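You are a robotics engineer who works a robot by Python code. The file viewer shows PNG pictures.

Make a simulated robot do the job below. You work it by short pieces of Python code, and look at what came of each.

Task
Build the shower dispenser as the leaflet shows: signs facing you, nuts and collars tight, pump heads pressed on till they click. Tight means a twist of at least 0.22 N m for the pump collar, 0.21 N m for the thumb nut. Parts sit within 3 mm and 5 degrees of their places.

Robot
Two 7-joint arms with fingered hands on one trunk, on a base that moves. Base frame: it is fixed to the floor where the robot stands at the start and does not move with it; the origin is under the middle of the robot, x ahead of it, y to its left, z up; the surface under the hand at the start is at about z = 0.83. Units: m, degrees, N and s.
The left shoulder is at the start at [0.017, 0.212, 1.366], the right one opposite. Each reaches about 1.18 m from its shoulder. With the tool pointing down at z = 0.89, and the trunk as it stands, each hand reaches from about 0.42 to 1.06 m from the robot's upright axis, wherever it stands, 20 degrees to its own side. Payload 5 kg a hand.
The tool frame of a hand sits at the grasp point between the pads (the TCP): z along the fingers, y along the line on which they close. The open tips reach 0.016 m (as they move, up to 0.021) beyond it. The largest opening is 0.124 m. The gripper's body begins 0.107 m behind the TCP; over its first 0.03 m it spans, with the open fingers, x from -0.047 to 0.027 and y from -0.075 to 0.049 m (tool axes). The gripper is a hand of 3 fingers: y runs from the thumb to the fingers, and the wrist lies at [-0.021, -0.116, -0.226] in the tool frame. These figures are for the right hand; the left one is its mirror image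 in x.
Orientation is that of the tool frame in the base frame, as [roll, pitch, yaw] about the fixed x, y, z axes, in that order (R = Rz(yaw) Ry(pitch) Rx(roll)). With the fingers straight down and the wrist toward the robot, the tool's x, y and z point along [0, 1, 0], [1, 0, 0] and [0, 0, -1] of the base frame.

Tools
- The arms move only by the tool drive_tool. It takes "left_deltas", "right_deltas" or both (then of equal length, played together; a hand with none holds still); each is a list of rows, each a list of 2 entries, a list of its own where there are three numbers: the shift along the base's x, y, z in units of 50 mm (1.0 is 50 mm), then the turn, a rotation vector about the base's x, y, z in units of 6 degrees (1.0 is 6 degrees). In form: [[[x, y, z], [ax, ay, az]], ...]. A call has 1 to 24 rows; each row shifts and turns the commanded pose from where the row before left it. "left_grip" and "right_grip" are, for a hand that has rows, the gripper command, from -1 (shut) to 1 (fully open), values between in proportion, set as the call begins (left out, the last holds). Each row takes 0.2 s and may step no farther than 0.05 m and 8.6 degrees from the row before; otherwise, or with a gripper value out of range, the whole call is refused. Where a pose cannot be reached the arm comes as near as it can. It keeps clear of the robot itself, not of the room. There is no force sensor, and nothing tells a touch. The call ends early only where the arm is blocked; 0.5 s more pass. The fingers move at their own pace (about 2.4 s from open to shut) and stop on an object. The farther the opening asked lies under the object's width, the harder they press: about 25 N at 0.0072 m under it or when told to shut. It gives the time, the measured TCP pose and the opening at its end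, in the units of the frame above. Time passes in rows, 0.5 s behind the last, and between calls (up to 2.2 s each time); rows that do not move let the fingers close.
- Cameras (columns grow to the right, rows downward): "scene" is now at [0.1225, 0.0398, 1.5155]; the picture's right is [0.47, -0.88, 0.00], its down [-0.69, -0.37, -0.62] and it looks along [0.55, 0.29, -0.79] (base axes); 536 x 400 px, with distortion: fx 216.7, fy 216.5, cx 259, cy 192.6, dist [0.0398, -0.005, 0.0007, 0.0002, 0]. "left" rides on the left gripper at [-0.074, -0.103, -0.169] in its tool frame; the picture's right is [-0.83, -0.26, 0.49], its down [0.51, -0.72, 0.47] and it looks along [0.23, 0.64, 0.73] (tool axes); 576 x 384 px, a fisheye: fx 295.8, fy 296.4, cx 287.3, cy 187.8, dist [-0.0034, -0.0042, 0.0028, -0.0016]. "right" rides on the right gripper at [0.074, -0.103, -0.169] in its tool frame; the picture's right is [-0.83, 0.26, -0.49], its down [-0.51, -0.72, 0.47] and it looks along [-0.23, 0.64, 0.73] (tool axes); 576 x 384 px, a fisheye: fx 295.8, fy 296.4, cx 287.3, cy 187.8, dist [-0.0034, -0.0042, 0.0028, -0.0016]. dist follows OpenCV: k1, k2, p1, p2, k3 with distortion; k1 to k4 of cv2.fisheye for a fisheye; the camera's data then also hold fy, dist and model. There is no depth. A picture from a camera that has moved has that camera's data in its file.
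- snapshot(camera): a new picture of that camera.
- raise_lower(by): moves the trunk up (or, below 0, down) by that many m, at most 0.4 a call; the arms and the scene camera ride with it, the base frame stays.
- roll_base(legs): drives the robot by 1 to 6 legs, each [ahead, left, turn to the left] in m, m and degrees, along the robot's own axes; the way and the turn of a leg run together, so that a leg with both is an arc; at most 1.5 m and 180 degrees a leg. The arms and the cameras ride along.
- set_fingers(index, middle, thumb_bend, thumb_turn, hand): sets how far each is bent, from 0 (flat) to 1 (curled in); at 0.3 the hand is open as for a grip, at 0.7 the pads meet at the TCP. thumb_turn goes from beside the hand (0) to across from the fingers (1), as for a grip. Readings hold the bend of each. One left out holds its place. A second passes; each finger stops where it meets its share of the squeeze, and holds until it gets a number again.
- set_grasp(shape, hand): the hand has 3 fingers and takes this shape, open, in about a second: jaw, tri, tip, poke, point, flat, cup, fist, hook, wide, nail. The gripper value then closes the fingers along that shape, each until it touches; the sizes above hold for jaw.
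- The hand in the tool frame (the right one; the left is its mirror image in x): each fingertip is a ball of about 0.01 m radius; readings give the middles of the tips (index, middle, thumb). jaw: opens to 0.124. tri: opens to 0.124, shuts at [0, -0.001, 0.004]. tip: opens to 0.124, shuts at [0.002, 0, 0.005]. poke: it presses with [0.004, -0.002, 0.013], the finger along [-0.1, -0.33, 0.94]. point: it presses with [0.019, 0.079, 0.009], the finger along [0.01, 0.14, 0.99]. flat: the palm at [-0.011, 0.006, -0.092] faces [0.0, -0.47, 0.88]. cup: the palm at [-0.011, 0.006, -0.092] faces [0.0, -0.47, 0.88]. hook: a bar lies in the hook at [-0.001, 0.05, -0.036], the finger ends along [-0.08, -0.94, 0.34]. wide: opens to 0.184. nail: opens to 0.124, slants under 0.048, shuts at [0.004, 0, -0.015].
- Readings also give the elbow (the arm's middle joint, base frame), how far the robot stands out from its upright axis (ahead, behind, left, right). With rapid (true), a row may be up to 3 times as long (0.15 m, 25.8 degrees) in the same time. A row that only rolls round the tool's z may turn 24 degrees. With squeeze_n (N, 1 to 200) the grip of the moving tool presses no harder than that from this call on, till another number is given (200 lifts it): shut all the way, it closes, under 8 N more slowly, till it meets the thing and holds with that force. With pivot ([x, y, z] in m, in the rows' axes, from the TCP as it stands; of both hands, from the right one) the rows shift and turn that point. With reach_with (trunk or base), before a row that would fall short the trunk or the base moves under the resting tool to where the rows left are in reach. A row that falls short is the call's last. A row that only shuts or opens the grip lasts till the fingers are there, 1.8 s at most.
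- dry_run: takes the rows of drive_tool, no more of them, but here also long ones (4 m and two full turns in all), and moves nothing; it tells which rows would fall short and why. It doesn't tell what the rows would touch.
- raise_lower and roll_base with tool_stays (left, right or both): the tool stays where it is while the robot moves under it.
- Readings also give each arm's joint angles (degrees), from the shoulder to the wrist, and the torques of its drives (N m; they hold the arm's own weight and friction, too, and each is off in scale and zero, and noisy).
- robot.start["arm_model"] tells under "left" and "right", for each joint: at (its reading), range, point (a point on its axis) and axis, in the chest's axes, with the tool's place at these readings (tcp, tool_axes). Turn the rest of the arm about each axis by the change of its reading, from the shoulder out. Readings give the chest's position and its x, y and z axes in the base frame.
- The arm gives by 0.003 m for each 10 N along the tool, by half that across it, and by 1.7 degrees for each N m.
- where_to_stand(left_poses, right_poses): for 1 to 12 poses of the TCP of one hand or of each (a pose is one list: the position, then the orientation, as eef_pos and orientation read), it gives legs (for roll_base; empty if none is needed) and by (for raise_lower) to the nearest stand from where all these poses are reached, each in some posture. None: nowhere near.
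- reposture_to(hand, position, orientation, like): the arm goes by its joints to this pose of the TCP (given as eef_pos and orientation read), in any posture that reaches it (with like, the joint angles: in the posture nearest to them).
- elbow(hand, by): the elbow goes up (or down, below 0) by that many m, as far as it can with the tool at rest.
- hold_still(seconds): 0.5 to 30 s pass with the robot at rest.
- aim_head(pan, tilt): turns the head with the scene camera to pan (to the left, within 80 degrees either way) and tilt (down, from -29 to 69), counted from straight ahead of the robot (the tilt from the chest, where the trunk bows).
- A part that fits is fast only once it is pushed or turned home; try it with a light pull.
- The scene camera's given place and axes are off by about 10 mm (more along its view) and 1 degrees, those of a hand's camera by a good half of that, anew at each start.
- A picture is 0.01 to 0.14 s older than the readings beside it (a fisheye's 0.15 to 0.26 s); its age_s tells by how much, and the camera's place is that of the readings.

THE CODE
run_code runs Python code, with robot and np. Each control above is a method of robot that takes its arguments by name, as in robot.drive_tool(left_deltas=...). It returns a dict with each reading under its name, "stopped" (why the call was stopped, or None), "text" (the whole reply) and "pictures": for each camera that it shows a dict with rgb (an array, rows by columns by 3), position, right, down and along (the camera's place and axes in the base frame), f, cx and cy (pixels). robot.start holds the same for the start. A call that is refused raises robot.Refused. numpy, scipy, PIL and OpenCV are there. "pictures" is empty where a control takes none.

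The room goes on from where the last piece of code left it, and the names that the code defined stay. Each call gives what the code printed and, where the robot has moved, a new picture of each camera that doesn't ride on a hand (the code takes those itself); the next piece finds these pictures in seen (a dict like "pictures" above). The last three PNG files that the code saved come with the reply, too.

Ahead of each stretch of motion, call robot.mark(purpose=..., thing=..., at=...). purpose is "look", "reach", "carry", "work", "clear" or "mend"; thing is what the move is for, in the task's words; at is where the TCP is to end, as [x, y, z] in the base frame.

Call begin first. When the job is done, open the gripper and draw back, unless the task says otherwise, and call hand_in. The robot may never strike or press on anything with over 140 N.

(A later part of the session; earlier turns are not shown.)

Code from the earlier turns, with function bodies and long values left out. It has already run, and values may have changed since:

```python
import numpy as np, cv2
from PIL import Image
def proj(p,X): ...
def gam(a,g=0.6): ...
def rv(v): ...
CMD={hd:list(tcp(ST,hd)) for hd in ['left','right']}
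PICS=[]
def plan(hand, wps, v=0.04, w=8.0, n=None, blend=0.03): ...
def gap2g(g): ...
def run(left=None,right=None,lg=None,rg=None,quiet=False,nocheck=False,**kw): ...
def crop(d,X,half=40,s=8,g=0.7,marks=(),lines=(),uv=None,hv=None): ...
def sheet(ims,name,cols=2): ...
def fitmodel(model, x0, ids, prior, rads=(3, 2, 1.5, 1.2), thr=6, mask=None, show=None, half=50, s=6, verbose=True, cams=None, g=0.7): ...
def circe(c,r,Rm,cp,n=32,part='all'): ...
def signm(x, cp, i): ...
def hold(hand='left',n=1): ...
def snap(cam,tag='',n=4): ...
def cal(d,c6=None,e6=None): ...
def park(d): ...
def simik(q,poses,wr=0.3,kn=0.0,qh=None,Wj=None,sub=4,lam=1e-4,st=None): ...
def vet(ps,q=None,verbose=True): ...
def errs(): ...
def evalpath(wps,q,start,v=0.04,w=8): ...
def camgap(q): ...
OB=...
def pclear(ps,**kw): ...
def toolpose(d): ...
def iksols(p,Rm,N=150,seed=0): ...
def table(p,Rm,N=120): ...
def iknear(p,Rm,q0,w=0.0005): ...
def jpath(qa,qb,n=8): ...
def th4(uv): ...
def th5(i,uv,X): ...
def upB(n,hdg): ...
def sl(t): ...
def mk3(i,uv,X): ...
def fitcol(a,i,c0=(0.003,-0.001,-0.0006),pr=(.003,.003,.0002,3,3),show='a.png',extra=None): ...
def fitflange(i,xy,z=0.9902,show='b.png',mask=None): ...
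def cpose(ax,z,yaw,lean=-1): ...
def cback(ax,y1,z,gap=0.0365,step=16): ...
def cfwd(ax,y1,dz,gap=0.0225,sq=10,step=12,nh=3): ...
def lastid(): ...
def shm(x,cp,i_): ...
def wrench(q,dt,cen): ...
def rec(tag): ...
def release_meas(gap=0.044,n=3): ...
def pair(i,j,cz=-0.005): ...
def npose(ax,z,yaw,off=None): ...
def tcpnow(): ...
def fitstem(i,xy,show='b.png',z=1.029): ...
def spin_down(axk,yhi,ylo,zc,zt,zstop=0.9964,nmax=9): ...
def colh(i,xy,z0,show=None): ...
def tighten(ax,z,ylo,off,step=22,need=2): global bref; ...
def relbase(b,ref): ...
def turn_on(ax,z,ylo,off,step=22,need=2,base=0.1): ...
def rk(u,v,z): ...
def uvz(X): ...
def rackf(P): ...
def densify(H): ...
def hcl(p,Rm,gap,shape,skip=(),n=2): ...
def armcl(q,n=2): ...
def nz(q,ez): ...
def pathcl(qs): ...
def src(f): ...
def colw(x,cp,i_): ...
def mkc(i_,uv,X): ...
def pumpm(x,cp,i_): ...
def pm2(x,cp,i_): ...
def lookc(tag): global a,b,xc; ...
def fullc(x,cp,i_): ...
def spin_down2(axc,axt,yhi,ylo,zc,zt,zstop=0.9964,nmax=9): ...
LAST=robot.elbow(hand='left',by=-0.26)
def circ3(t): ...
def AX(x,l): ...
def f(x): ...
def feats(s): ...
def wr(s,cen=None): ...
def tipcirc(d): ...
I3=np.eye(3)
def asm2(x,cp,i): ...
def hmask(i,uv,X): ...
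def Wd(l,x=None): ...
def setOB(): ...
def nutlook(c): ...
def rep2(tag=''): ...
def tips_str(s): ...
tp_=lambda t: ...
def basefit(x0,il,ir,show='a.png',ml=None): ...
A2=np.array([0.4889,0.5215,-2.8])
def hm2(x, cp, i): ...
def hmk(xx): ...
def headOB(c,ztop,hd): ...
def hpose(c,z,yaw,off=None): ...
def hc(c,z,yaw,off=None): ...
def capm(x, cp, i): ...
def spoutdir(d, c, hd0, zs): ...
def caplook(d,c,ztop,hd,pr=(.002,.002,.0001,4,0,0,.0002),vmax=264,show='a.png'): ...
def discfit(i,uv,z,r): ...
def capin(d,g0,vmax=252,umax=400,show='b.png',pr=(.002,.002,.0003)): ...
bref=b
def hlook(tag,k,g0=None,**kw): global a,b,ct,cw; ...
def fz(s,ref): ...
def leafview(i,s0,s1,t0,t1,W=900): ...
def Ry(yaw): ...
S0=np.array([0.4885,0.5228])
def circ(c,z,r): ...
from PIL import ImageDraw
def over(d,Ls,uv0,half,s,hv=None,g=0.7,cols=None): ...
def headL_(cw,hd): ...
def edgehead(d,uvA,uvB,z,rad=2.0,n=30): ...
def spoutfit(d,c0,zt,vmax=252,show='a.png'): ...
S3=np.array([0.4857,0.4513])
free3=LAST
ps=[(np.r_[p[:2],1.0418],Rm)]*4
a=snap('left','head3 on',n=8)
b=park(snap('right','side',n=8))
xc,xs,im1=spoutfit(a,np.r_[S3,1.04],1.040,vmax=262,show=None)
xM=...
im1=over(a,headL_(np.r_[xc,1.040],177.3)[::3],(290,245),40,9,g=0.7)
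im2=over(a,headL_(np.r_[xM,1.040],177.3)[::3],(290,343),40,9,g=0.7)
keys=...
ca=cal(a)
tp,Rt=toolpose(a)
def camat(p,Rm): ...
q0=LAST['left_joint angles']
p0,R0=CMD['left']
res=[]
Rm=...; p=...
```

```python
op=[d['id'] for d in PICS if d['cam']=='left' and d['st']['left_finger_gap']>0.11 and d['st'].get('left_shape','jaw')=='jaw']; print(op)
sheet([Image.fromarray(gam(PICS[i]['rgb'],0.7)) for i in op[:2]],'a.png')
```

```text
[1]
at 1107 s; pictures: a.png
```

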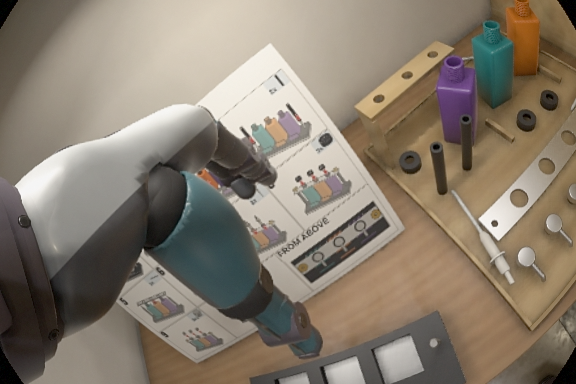

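```python
msk=np.zeros((384,576),np.uint8); cv2.fillPoly(msk,[np.array([(0,170),(110,130),(170,98),(215,105),(282,170),(278,195),(235,200),(270,275),(325,335),(320,362),(290,355),(150,260),(120,300),(40,384),(0,384)])],1)
msk=cv2.dilate(msk,np.ones((13,13),np.uint8))
keys=np.array([Wd((0,k*0.072,1.04)) for k in (-1,0,1)]+[Wd((-0.04,k*0.072,1.03)) for k in (-1,0,1)]+[Wd((0,s*0.125,0.98)) for s in (-1,1)]+[Wd((-0.048,k*0.072+s*0.025,0.868)) for k in (-1,0,1) for s in (-1,1)])
res=[]
for X in (0.22,0.26,0.30,0.34):
  for Y in (0.44,0.50,0.56,0.62):
    for Z in (1.0,1.05,1.10):
      for yaw in (60,75,90,105,120):
        for pit in (0,-15,-30,-45):
            Rm=rv([0,pit,0])@Ry(yaw); p=np.array([X,Y,Z]); c=camat(p,Rm); uv=proj(c,keys)
            if uv[:,0].min()>40 and uv[:,0].max()<545 and uv[:,1].min()>10 and uv[:,1].max()<375 and not msk[uv[:,1].astype(int),uv[:,0].astype(int)].any():
                v=Wd((-0.048,0,0.868))-c['position']; res.append((X,Y,Z,yaw,pit,round(float(np.linalg.norm(v)),3),round(np.degrees(np.arcsin(-v[2]/np.linalg.norm(v)))),uv.mean(0).round().tolist()))
print(len(res)); out=[]
for r in res[::max(1,len(res)//70)]:
    X,Y,Z,yaw,pit=r[:5]
    ev,Q=evalpath([(p0+[0,0,0.045],R0),(np.array([X,Y,Z]),rv([0,pit,0])@Ry(yaw))],q0,CMD['left'])
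    out.append((float(ev['trav']),r,float(ev['marg']),float(ev['err']),ev['cl'].tolist(),ev['n'],camgap(Q[-1])))
for o in sorted(out,key=lambda o:o[0])[:25]: print(o)
```

```text
224
(148.0, (0.34, 0.62, 1.1, 60, -30, 0.443, 45, [373.0, 218.0]), 23.0, 0.0, [0.17, 0.1, 0.1, 0.29], 9, (0.073, -0.084))
(177.0, (0.34, 0.62, 1.1, 75, -45, 0.41, 40, [416.0, 248.0]), 21.0, 0.0, [0.17, 0.1, 0.11, 0.29], 12, (0.088, -0.069))
(184.0, (0.3, 0.62, 1.1, 60, -45, 0.447, 35, [391.0, 234.0]), 22.0, 0.0, [0.17, 0.1, 0.09, 0.29], 10, (0.07, -0.087))
(185.0, (0.34, 0.62, 1.05, 60, -45, 0.387, 32, [376.0, 214.0]), 25.0, 0.0, [0.17, 0.1, 0.1, 0.29], 10, (0.078, -0.079))
(188.0, (0.22, 0.62, 1.1, 75, -30, 0.525, 37, [359.0, 198.0]), 17.0, 0.0, [0.17, 0.1, 0.1, 0.29], 11, (0.074, -0.084))
(193.0, (0.34, 0.62, 1.05, 90, -45, 0.374, 37, [409.0, 232.0]), 21.0, 0.0, [0.17, 0.1, 0.11, 0.29], 13, (0.1, -0.05))
(195.0, (0.26, 0.62, 1.1, 60, -45, 0.48, 32, [380.0, 233.0]), 21.0, 0.0, [0.17, 0.1, 0.09, 0.29], 10, (0.065, -0.091))
(197.0, (0.3, 0.62, 1.05, 75, -45, 0.413, 31, [385.0, 216.0]), 22.0, 0.0, [0.17, 0.1, 0.11, 0.29], 12, (0.084, -0.073))
(197.0, (0.34, 0.62, 1.0, 90, -45, 0.347, 30, [390.0, 197.0]), 23.0, 0.0, [0.17, 0.1, 0.11, 0.26], 13, (0.099, -0.051))
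(202.0, (0.34, 0.62, 1.1, 90, -45, 0.406, 42, [425.0, 264.0]), 17.0, 0.0, [0.17, 0.1, 0.11, 0.29], 13, (0.1, -0.049))
(207.0, (0.26, 0.62, 1.05, 75, -45, 0.448, 28, [377.0, 212.0]), 21.0, 0.0, [0.17, 0.1, 0.11, 0.29], 12, (0.079, -0.079))
(213.0, (0.22, 0.62, 1.1, 90, -30, 0.517, 39, [385.0, 195.0]), 13.0, 0.0, [0.17, 0.1, 0.1, 0.29], 12, (0.09, -0.065))
(215.0, (0.3, 0.62, 1.1, 90, -15, 0.47, 51, [379.0, 182.0]), 13.0, 0.0, [0.17, 0.1, 0.1, 0.29], 12, (0.101, -0.048))
(219.0, (0.26, 0.62, 1.1, 90, -15, 0.496, 48, [370.0, 168.0]), 12.0, 0.0, [0.17, 0.1, 0.1, 0.29], 12, (0.097, -0.055))
(221.0, (0.26, 0.56, 1.1, 90, -45, 0.47, 36, [377.0, 263.0]), 9.0, 0.0, [0.17, 0.1, 0.11, 0.29], 13, (0.095, -0.058))
(226.0, (0.22, 0.62, 1.0, 90, -45, 0.455, 22, [378.0, 182.0]), 20.0, 0.0, [0.17, 0.1, 0.11, 0.29], 13, (0.087, -0.069))
(226.0, (0.22, 0.62, 1.05, 90, 0, 0.484, 47, [325.0, 94.0]), 13.0, 0.0, [0.17, 0.1, 0.1, 0.29], 12, (0.095, -0.058))
(227.0, (0.22, 0.62, 1.0, 105, -45, 0.446, 25, [406.0, 185.0]), 19.0, 0.0, [0.17, 0.1, 0.11, 0.29], 15, (0.099, -0.052))
(231.0, (0.26, 0.62, 1.05, 105, -45, 0.435, 34, [417.0, 224.0]), 16.0, 0.0, [0.17, 0.1, 0.11, 0.29], 15, (0.103, -0.043))
(232.0, (0.22, 0.56, 1.1, 90, -30, 0.518, 39, [354.0, 213.0]), 5.0, 0.0, [0.17, 0.1, 0.11, 0.29], 12, (0.094, -0.06))
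(233.0, (0.3, 0.56, 1.1, 90, -30, 0.459, 45, [363.0, 238.0]), 6.0, 0.0, [0.17, 0.1, 0.11, 0.29], 12, (0.102, -0.045))
(234.0, (0.3, 0.62, 1.05, 105, -45, 0.403, 37, [419.0, 235.0]), 16.0, 0.0, [0.17, 0.1, 0.11, 0.29], 15, (0.106, -0.035))
(238.0, (0.26, 0.56, 1.0, 105, -45, 0.416, 27, [367.0, 204.0]), 13.0, 0.0, [0.17, 0.1, 0.11, 0.29], 15, (0.104, -0.04))
(241.0, (0.26, 0.62, 1.1, 105, -45, 0.465, 39, [425.0, 255.0]), 12.0, 0.0, [0.17, 0.1, 0.11, 0.29], 15, (0.104, -0.04))
(242.0, (0.3, 0.62, 1.05, 105, 0, 0.42, 57, [383.0, 121.0]), 12.0, 0.0, [0.17, 0.09, 0.1, 0.29], 14, (0.11, -0.02))
at 1107 s; pictures: none, as the robot has not moved
```

```python
pE=np.array([0.31,0.62,1.07]); RE=rv([0,-35,0])@Ry(78)
c=camat(pE,RE); uv=proj(c,keys); print(uv.min(0),uv.max(0),msk[uv[:,1].astype(int),uv[:,0].astype(int)].any())
up=(p0+[0,0,0.05],R0)
ps1=plan('left',[up],v=0.025,w=8,blend=0.005); print(len(ps1),pclear(ps1,gap=0.04,shape='jaw'))
keep=list(CMD['left']); CMD['left']=list(up)
ps2=plan('left',[(np.array([0.42,0.52,1.10]),rv([0,-12,0])@Ry(38)),(pE,RE)],v=0.04,w=8,blend=0.03); CMD['left']=keep
print(len(ps2),pclear(ps2,gap=0.124,shape='jaw')); vet(ps1+ps2)
o=simik(q0,ps1+ps2); Q=np.array([k[0] for k in o]); print(pathcl(Q),camgap(Q[-1]))
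pr_,Rr=CMD['right']; T=np.array([[0.009,0.071,0.004],[-0.016,0.072,0.005],[0,-0.072,0.002],[0,0.091,-0.03],[0,-0.083,-0.03]]); P=pr_+T@Rr.T
print(P.round(3)); print({k:OB[k](P).min().round(3) for k in ('right','table','back','tray')})
print(robot.start['right_finger_gap'],robot.start['right_eef_pos'],robot.start['left_finger_gap'],robot.start['left_eef_pos'])
Image.fromarray(gam(b['rgb'],0.7)).resize((1152,768),Image.BICUBIC).save('a.png')
```

```text
[299.9982 126.3235] [472.372 303.358] False
3 [(0.0107, 'headR', 5, 0), (0.0244, 'pumpR', 5, 0), (0.0314, 'headM', 5, 0), (0.0412, 'pumpM', 5, 0)]
11 [(0.0371, 'headM', 5, 0), (0.0493, 'headR', 0, 2), (0.0566, 'pumpM', 5, 0), (0.0615, 'pumpR', 0, 2)]
rows 14 clear asm/shelf/wall/table [0.167 0.085 0.105 0.286] err 0.0 margin [ 50.  40.  77.  19.  62.  28. 117.] end [-15.  17.  70. 125.  89. -72. -50.] [-0.16  0.39  0.96]
[(0.095, 'shelf', 0, 2), (0.125, 'left', 8, 2), (0.15, 'headL', 3, 0)] (0.086, -0.071)
[[ 0.384 -0.219  0.875]
 [ 0.393 -0.239  0.863]
 [ 0.254 -0.251  0.824]
 [ 0.398 -0.24   0.906]
 [ 0.237 -0.269  0.847]]
{'right': np.float64(0.044), 'table': np.float64(0.1), 'back': np.float64(0.562), 'tray': np.float64(0.172)}
0.1232 [0.5051, -0.0623, 1.0604] 0.1231 [0.5784, 0.4633, 1.0583]
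at 1107 s; pictures: a.png
```

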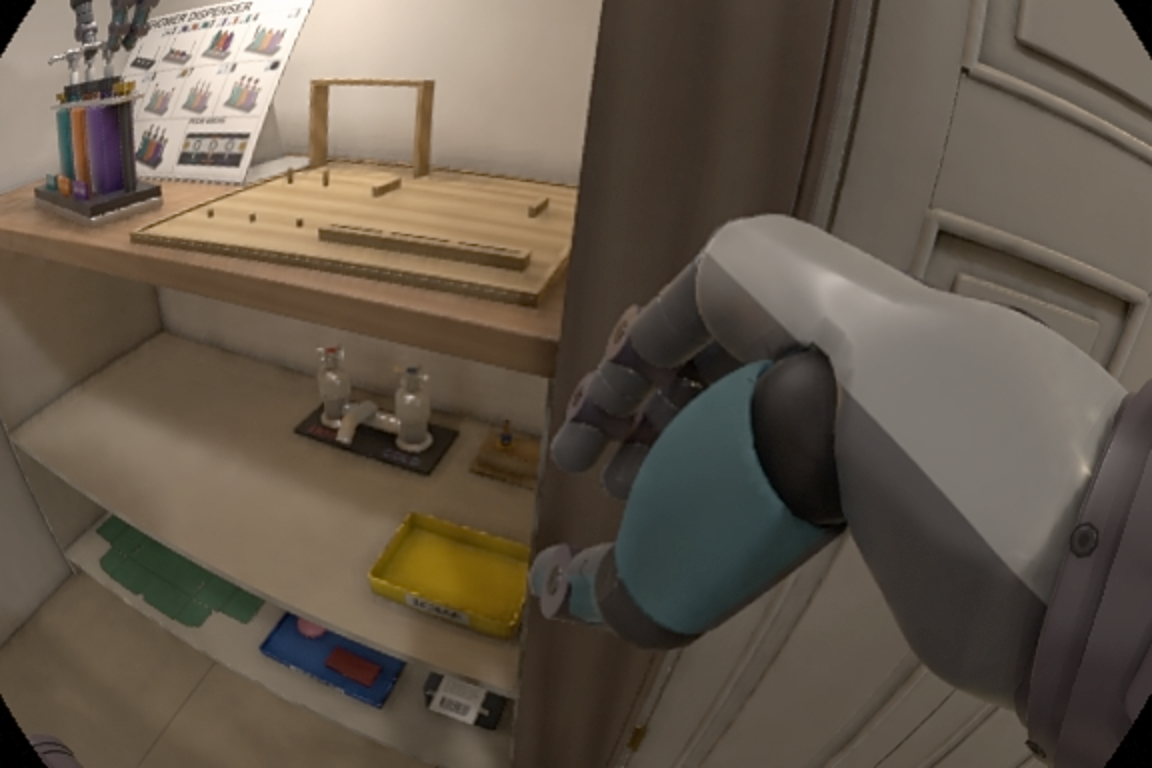

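```python
robot.mark(purpose='clear',thing='shower dispenser',at=[0.32,0.62,1.07])
run(left=ps1,quiet=True)
pE=np.array([0.32,0.62,1.075])
ps2=plan('left',[(np.array([0.42,0.52,1.10]),rv([0,-12,0])@Ry(38)),(pE,RE)],v=0.04,w=8,blend=0.03); assert vet(ps2) and pclear(ps2,gap=0.124,shape='jaw')[0][0]>0.025
run(left=ps2+ps2[-1:],right=hold('right',len(ps2)+1),lg=1.0,rg=gap2g(0.10),quiet=True)
print(LAST['text'])
a=snap('left','final',n=8); b=park(snap('right','side',n=8)); sc=snap('scene','final',n=8); print(relbase(b,bref['id']))
Image.fromarray(gam(a['rgb'],0.7)).resize((1152,768),Image.BICUBIC).save('a.png')
crop(a,Wd((-0.02,0,0.93)),130,5,hv=110).save('b.png')
crop(b,None,40,12,uv=(45,60),g=0.8,hv=52).save('c.png')
```

```text
rows 11 clear asm/shelf/wall/table [0.201 0.097 0.105 0.308] err 0.0 margin [ 51.  41.  78.  19.  62.  28. 120.] end [-15.  18.  69. 125.  88. -72. -49.] [-0.16  0.39  0.96]
clock: 1110.8
left_eef_pos: [0.322, 0.6224, 1.0697]
left_orientation: [144.6, -7.1, 80.2]
left_finger_gap: 0.1165
left_shape: jaw
left_bend: [0.3, 0.3, 0.34, 0.98]
left_fingertips: [[-0.0085, 0.0715, 0.004], [0.015, 0.0719, 0.0048], [0.0001, -0.072, 0.002]]
left_joint angles: [-15.1, 18.3, 68.8, 123.8, 88.8, -71.0, -49.7]
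left_joint torques: [-3.9, 20.43, 8.72, 10.52, 1.46, 1.19, 0.25]
left_elbow: [-0.1581, 0.3965, 0.9604]
right_eef_pos: [0.3183, -0.2367, 0.8491]
right_orientation: [158.2, -26.1, 109.9]
right_finger_gap: 0.1004
right_shape: jaw
right_bend: [0.38, 0.38, 0.38, 0.98]
right_fingertips: [[0.0089, 0.0598, 0.005], [-0.016, 0.0587, 0.0055], [-0.0002, -0.0617, 0.0033]]
right_joint angles: [-15.5, 82.3, -39.4, 131.5, -70.4, -25.8, 147.0]
right_joint torques: [5.04, 19.93, 6.49, 15.28, -0.81, -0.71, 0.04]
right_elbow: [0.0024, -0.6784, 1.2742]
left joints allow a turn about the tool's z of: [170.0, -340.0]
right joints allow a turn about the tool's z of: [60.0, -20.0]
trunk travel left (down, up): [-0.549, 0.014]
robot x, y, heading: [0.0006, -0.0014, 0.0]
stands out: [0.403, 0.26, 0.734, 0.769]
chest position: [-0.0041, 0.0008, 1.3704]
chest axes: [[0.9847, 0.0, -0.1745], [0.0, 1.0, -0.0001], [0.1745, 0.0001, 0.9847]]
head pan, tilt: [28.1, 51.8]
pic 690 left final
pic 691 right side
pic 692 scene final
[-0.    0.01]
at 1114 s; pictures: scene, a.png, b.png, c.png
```

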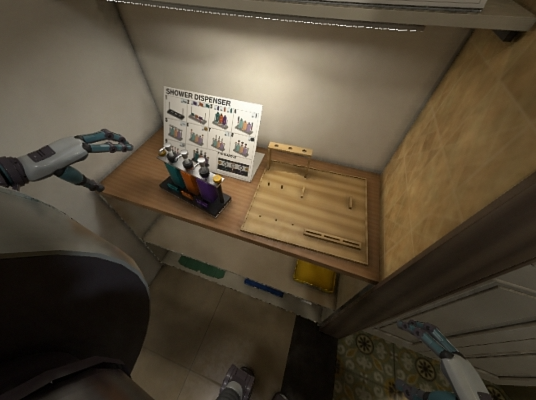

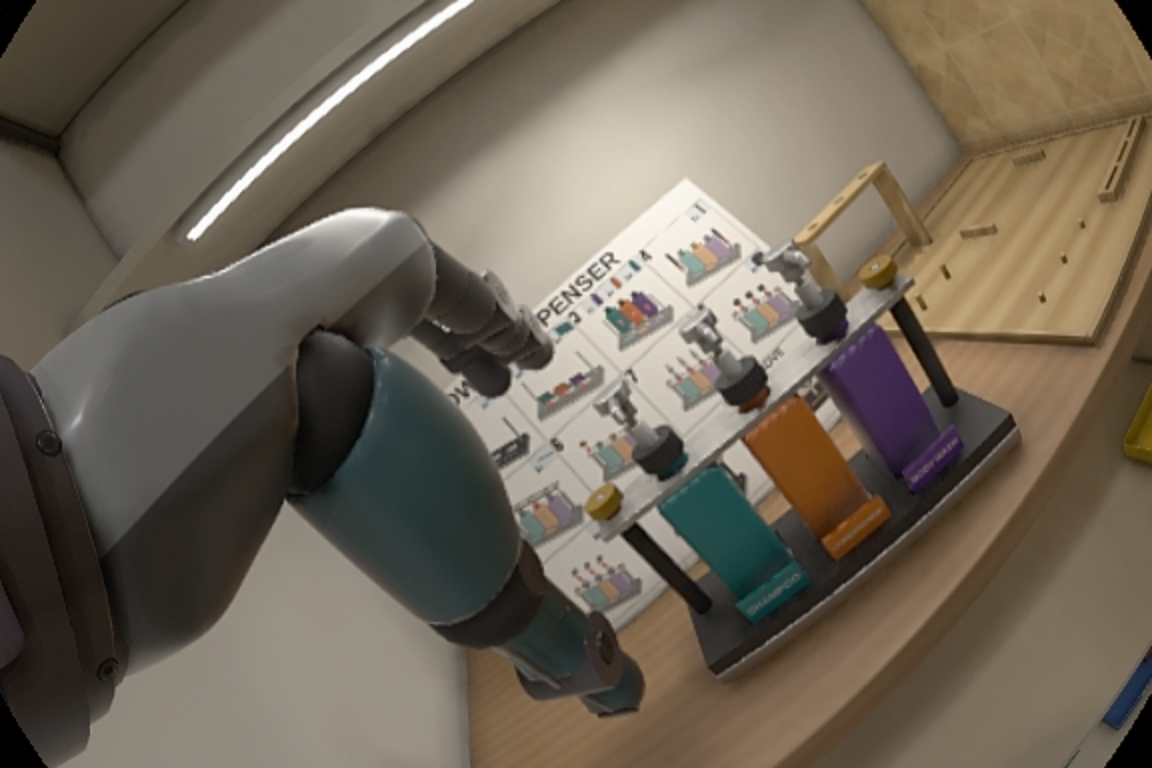

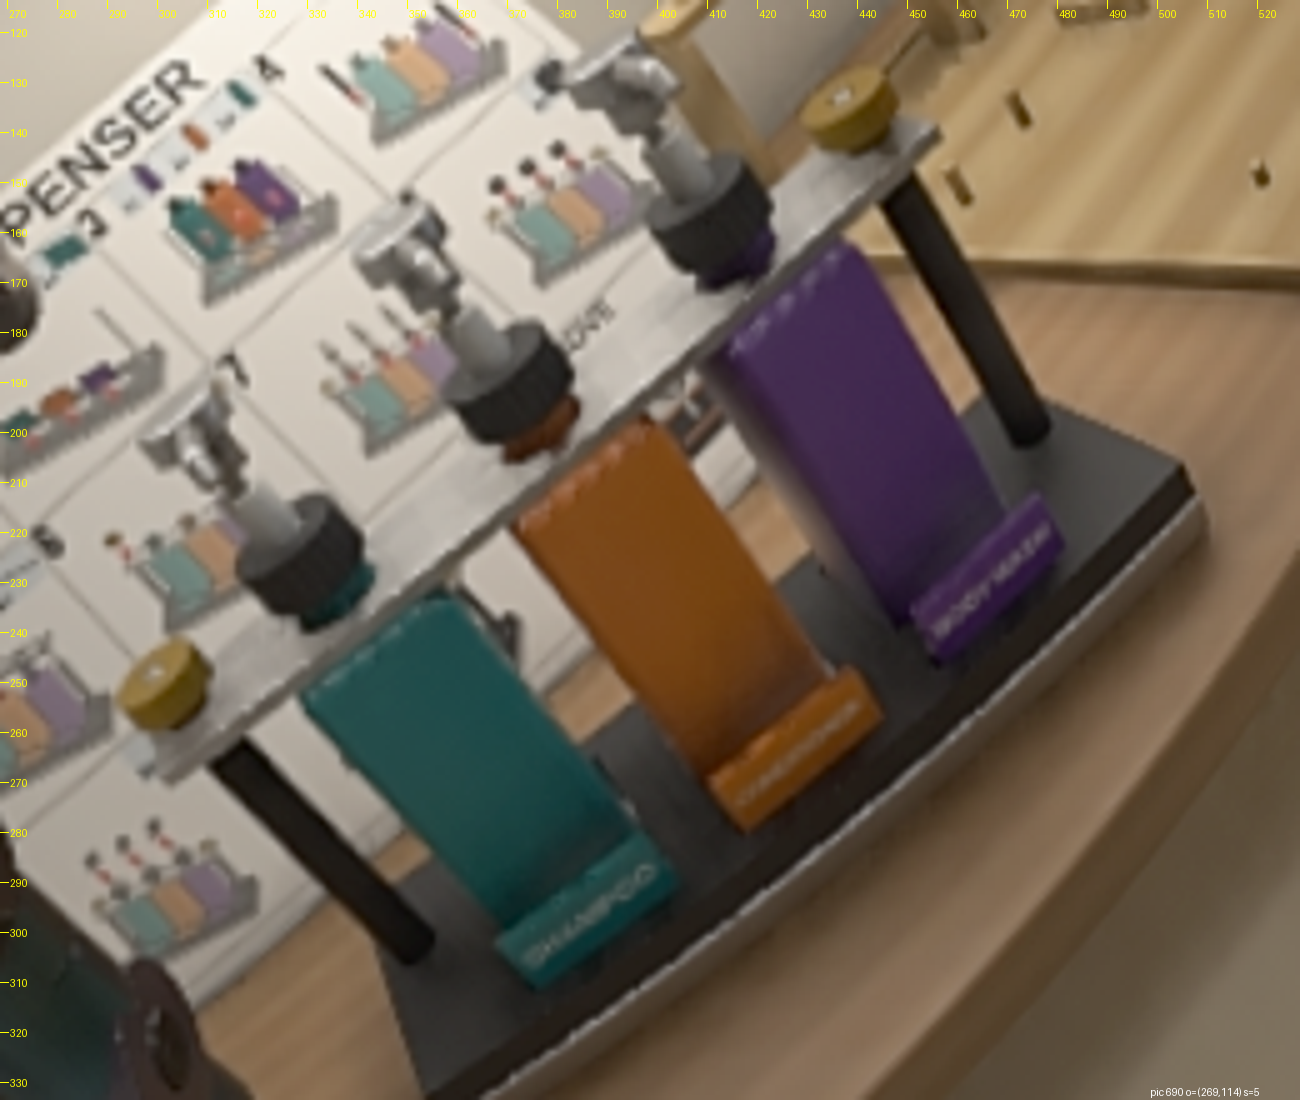

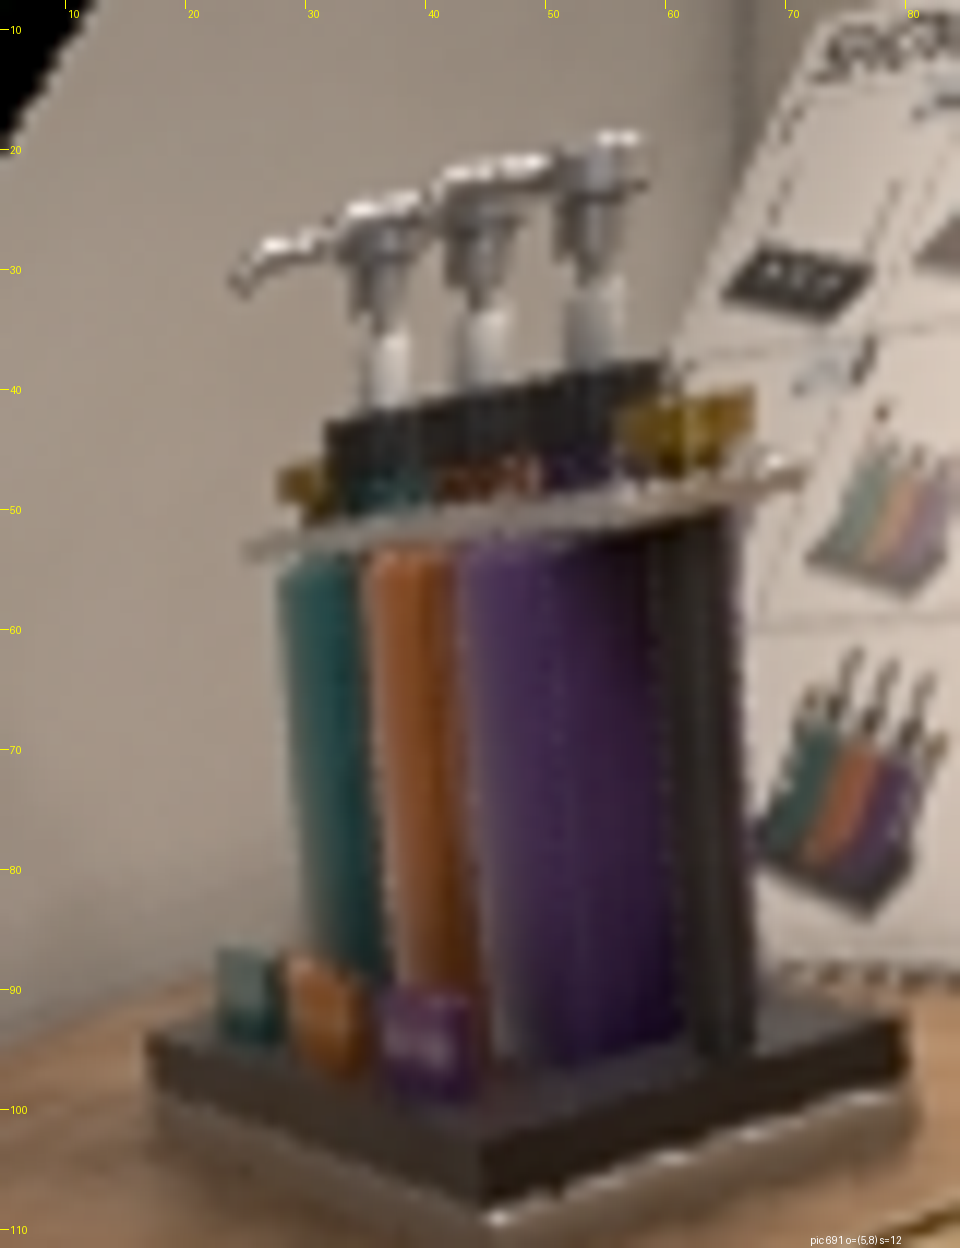

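```python
i=a['id']
xa=fitmodel(lambda x,cp,i_:[l for k,l in enumerate(asm2(x,cp,i_)) if k not in (0,4,8)],np.r_[A2,0],[i],[.004,.004,1.5,.003],rads=(3,2,1.5,1),thr=4,show=None)
ims=[]
for k in (1,0,-1):
    c0=Wd((-0.048,k*0.072,0.879),xa)+[0,0,xa[3]]
    x=fitmodel(signm,np.r_[c0,xa[2],0,0.052,0.005,0.021],[i],[.0015,.004,.003,3,3,.004,.0005,.002],rads=(3,2,1.5,1),thr=3,show=True,half=28,s=8,verbose=False); ims+=fitmodel.ims
    loc=rv([0,0,-xa[2]])@(x[:3]-np.r_[xa[:2],xa[3]]); print(k,(loc-[0,k*0.072,0]).round(4),'yaw',round(x[3]-xa[2],1),'lean',round(x[4],1),x[5:].round(4))
sheet(ims,'a.png',cols=3)
def front(d,xl,W=1100):
    ys=np.linspace(0.16,-0.16,W); zs=np.linspace(1.06,0.82,int(W*0.75)); Y,Z=np.meshgrid(ys,zs)
    P=np.stack([np.full_like(Y,xl),Y,Z],-1).reshape(-1,3)@rv([0,0,xa[2]]).T+np.r_[xa[:2],xa[3]]
    uv=proj(cal(d),P).reshape(*Y.shape,2).astype(np.float32); im=Image.fromarray(gam(cv2.remap(d['rgb'],uv[...,0],uv[...,1],cv2.INTER_CUBIC),0.7)); dr=ImageDraw.Draw(im)
    for k in (-1,0,1):
        u=(0.16-k*0.072)/0.32*(W-1); dr.line([u,0,u,im.size[1]],fill=(0,255,0))
    for z in (1.040,0.994): v=(1.06-z)/0.24*(im.size[1]-1); dr.line([0,v,W,v],fill=(255,0,0))
    return im
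sheet([front(a,0,760),front(a,-0.0505,760),leafview(249,0.02,0.5,0.34,0.02,760) if False else leafview(249,0.70,0.42,0.32,0.03,760)],'b.png')
```

```text
fit [ 0.4897  0.5239 -3.5778  0.0005] 
 sd [0.0009 0.0002 0.1963 0.0003] n [82] med px 0.27
1 [-0.0481 -0.0025  0.8757] yaw 1.3 lean -0.3 [0.0499 0.0049 0.0125]
0 [-0.0481 -0.0026  0.8759] yaw 0.8 lean -0.5 [0.05   0.0049 0.0197]
-1 [-0.0482 -0.0025  0.877 ] yaw 2.0 lean -0.5 [0.0493 0.0049 0.0194]
at 1114 s; pictures: a.png, b.png
```

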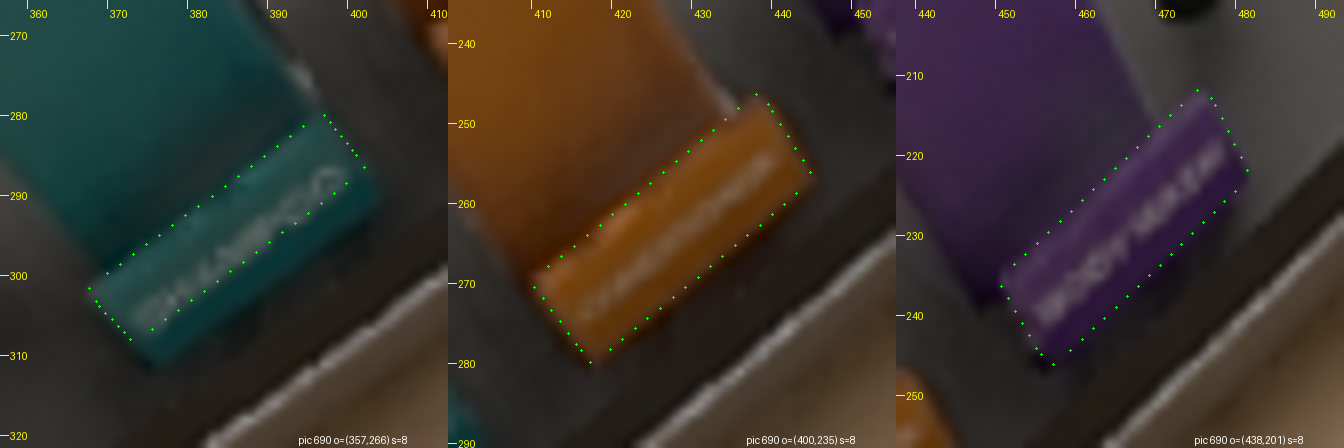

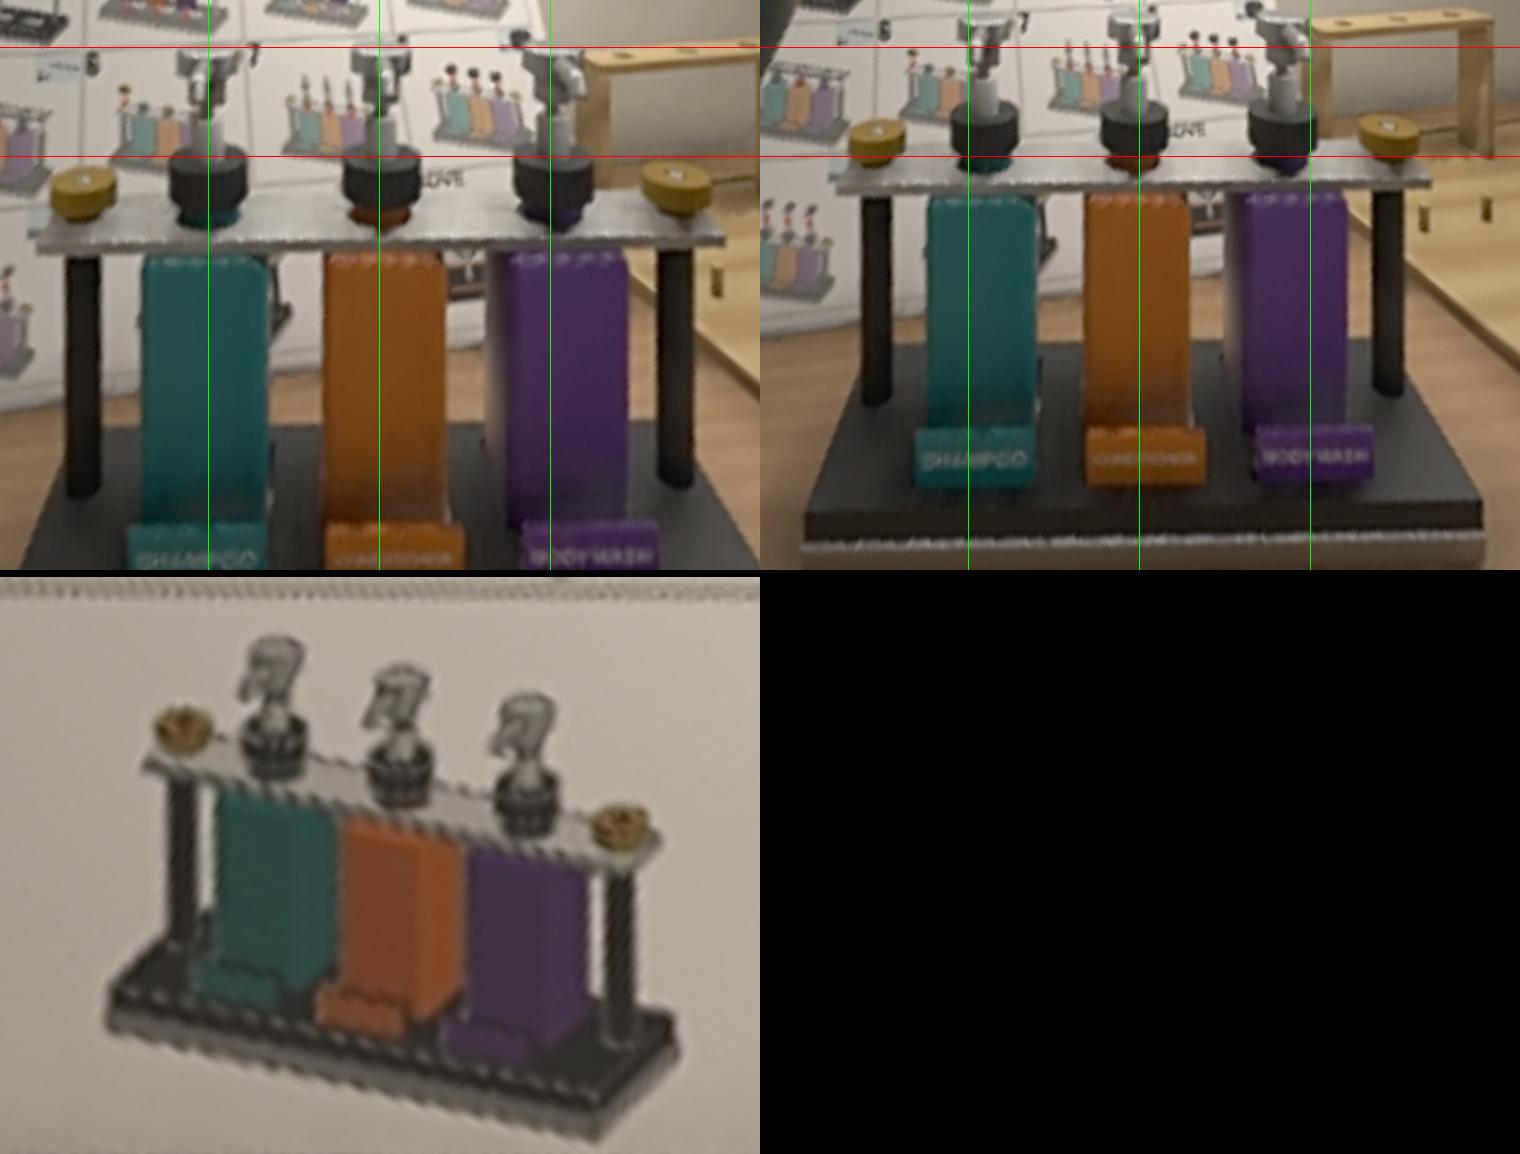

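Request:
hand_in()

```text
Handed in.
```

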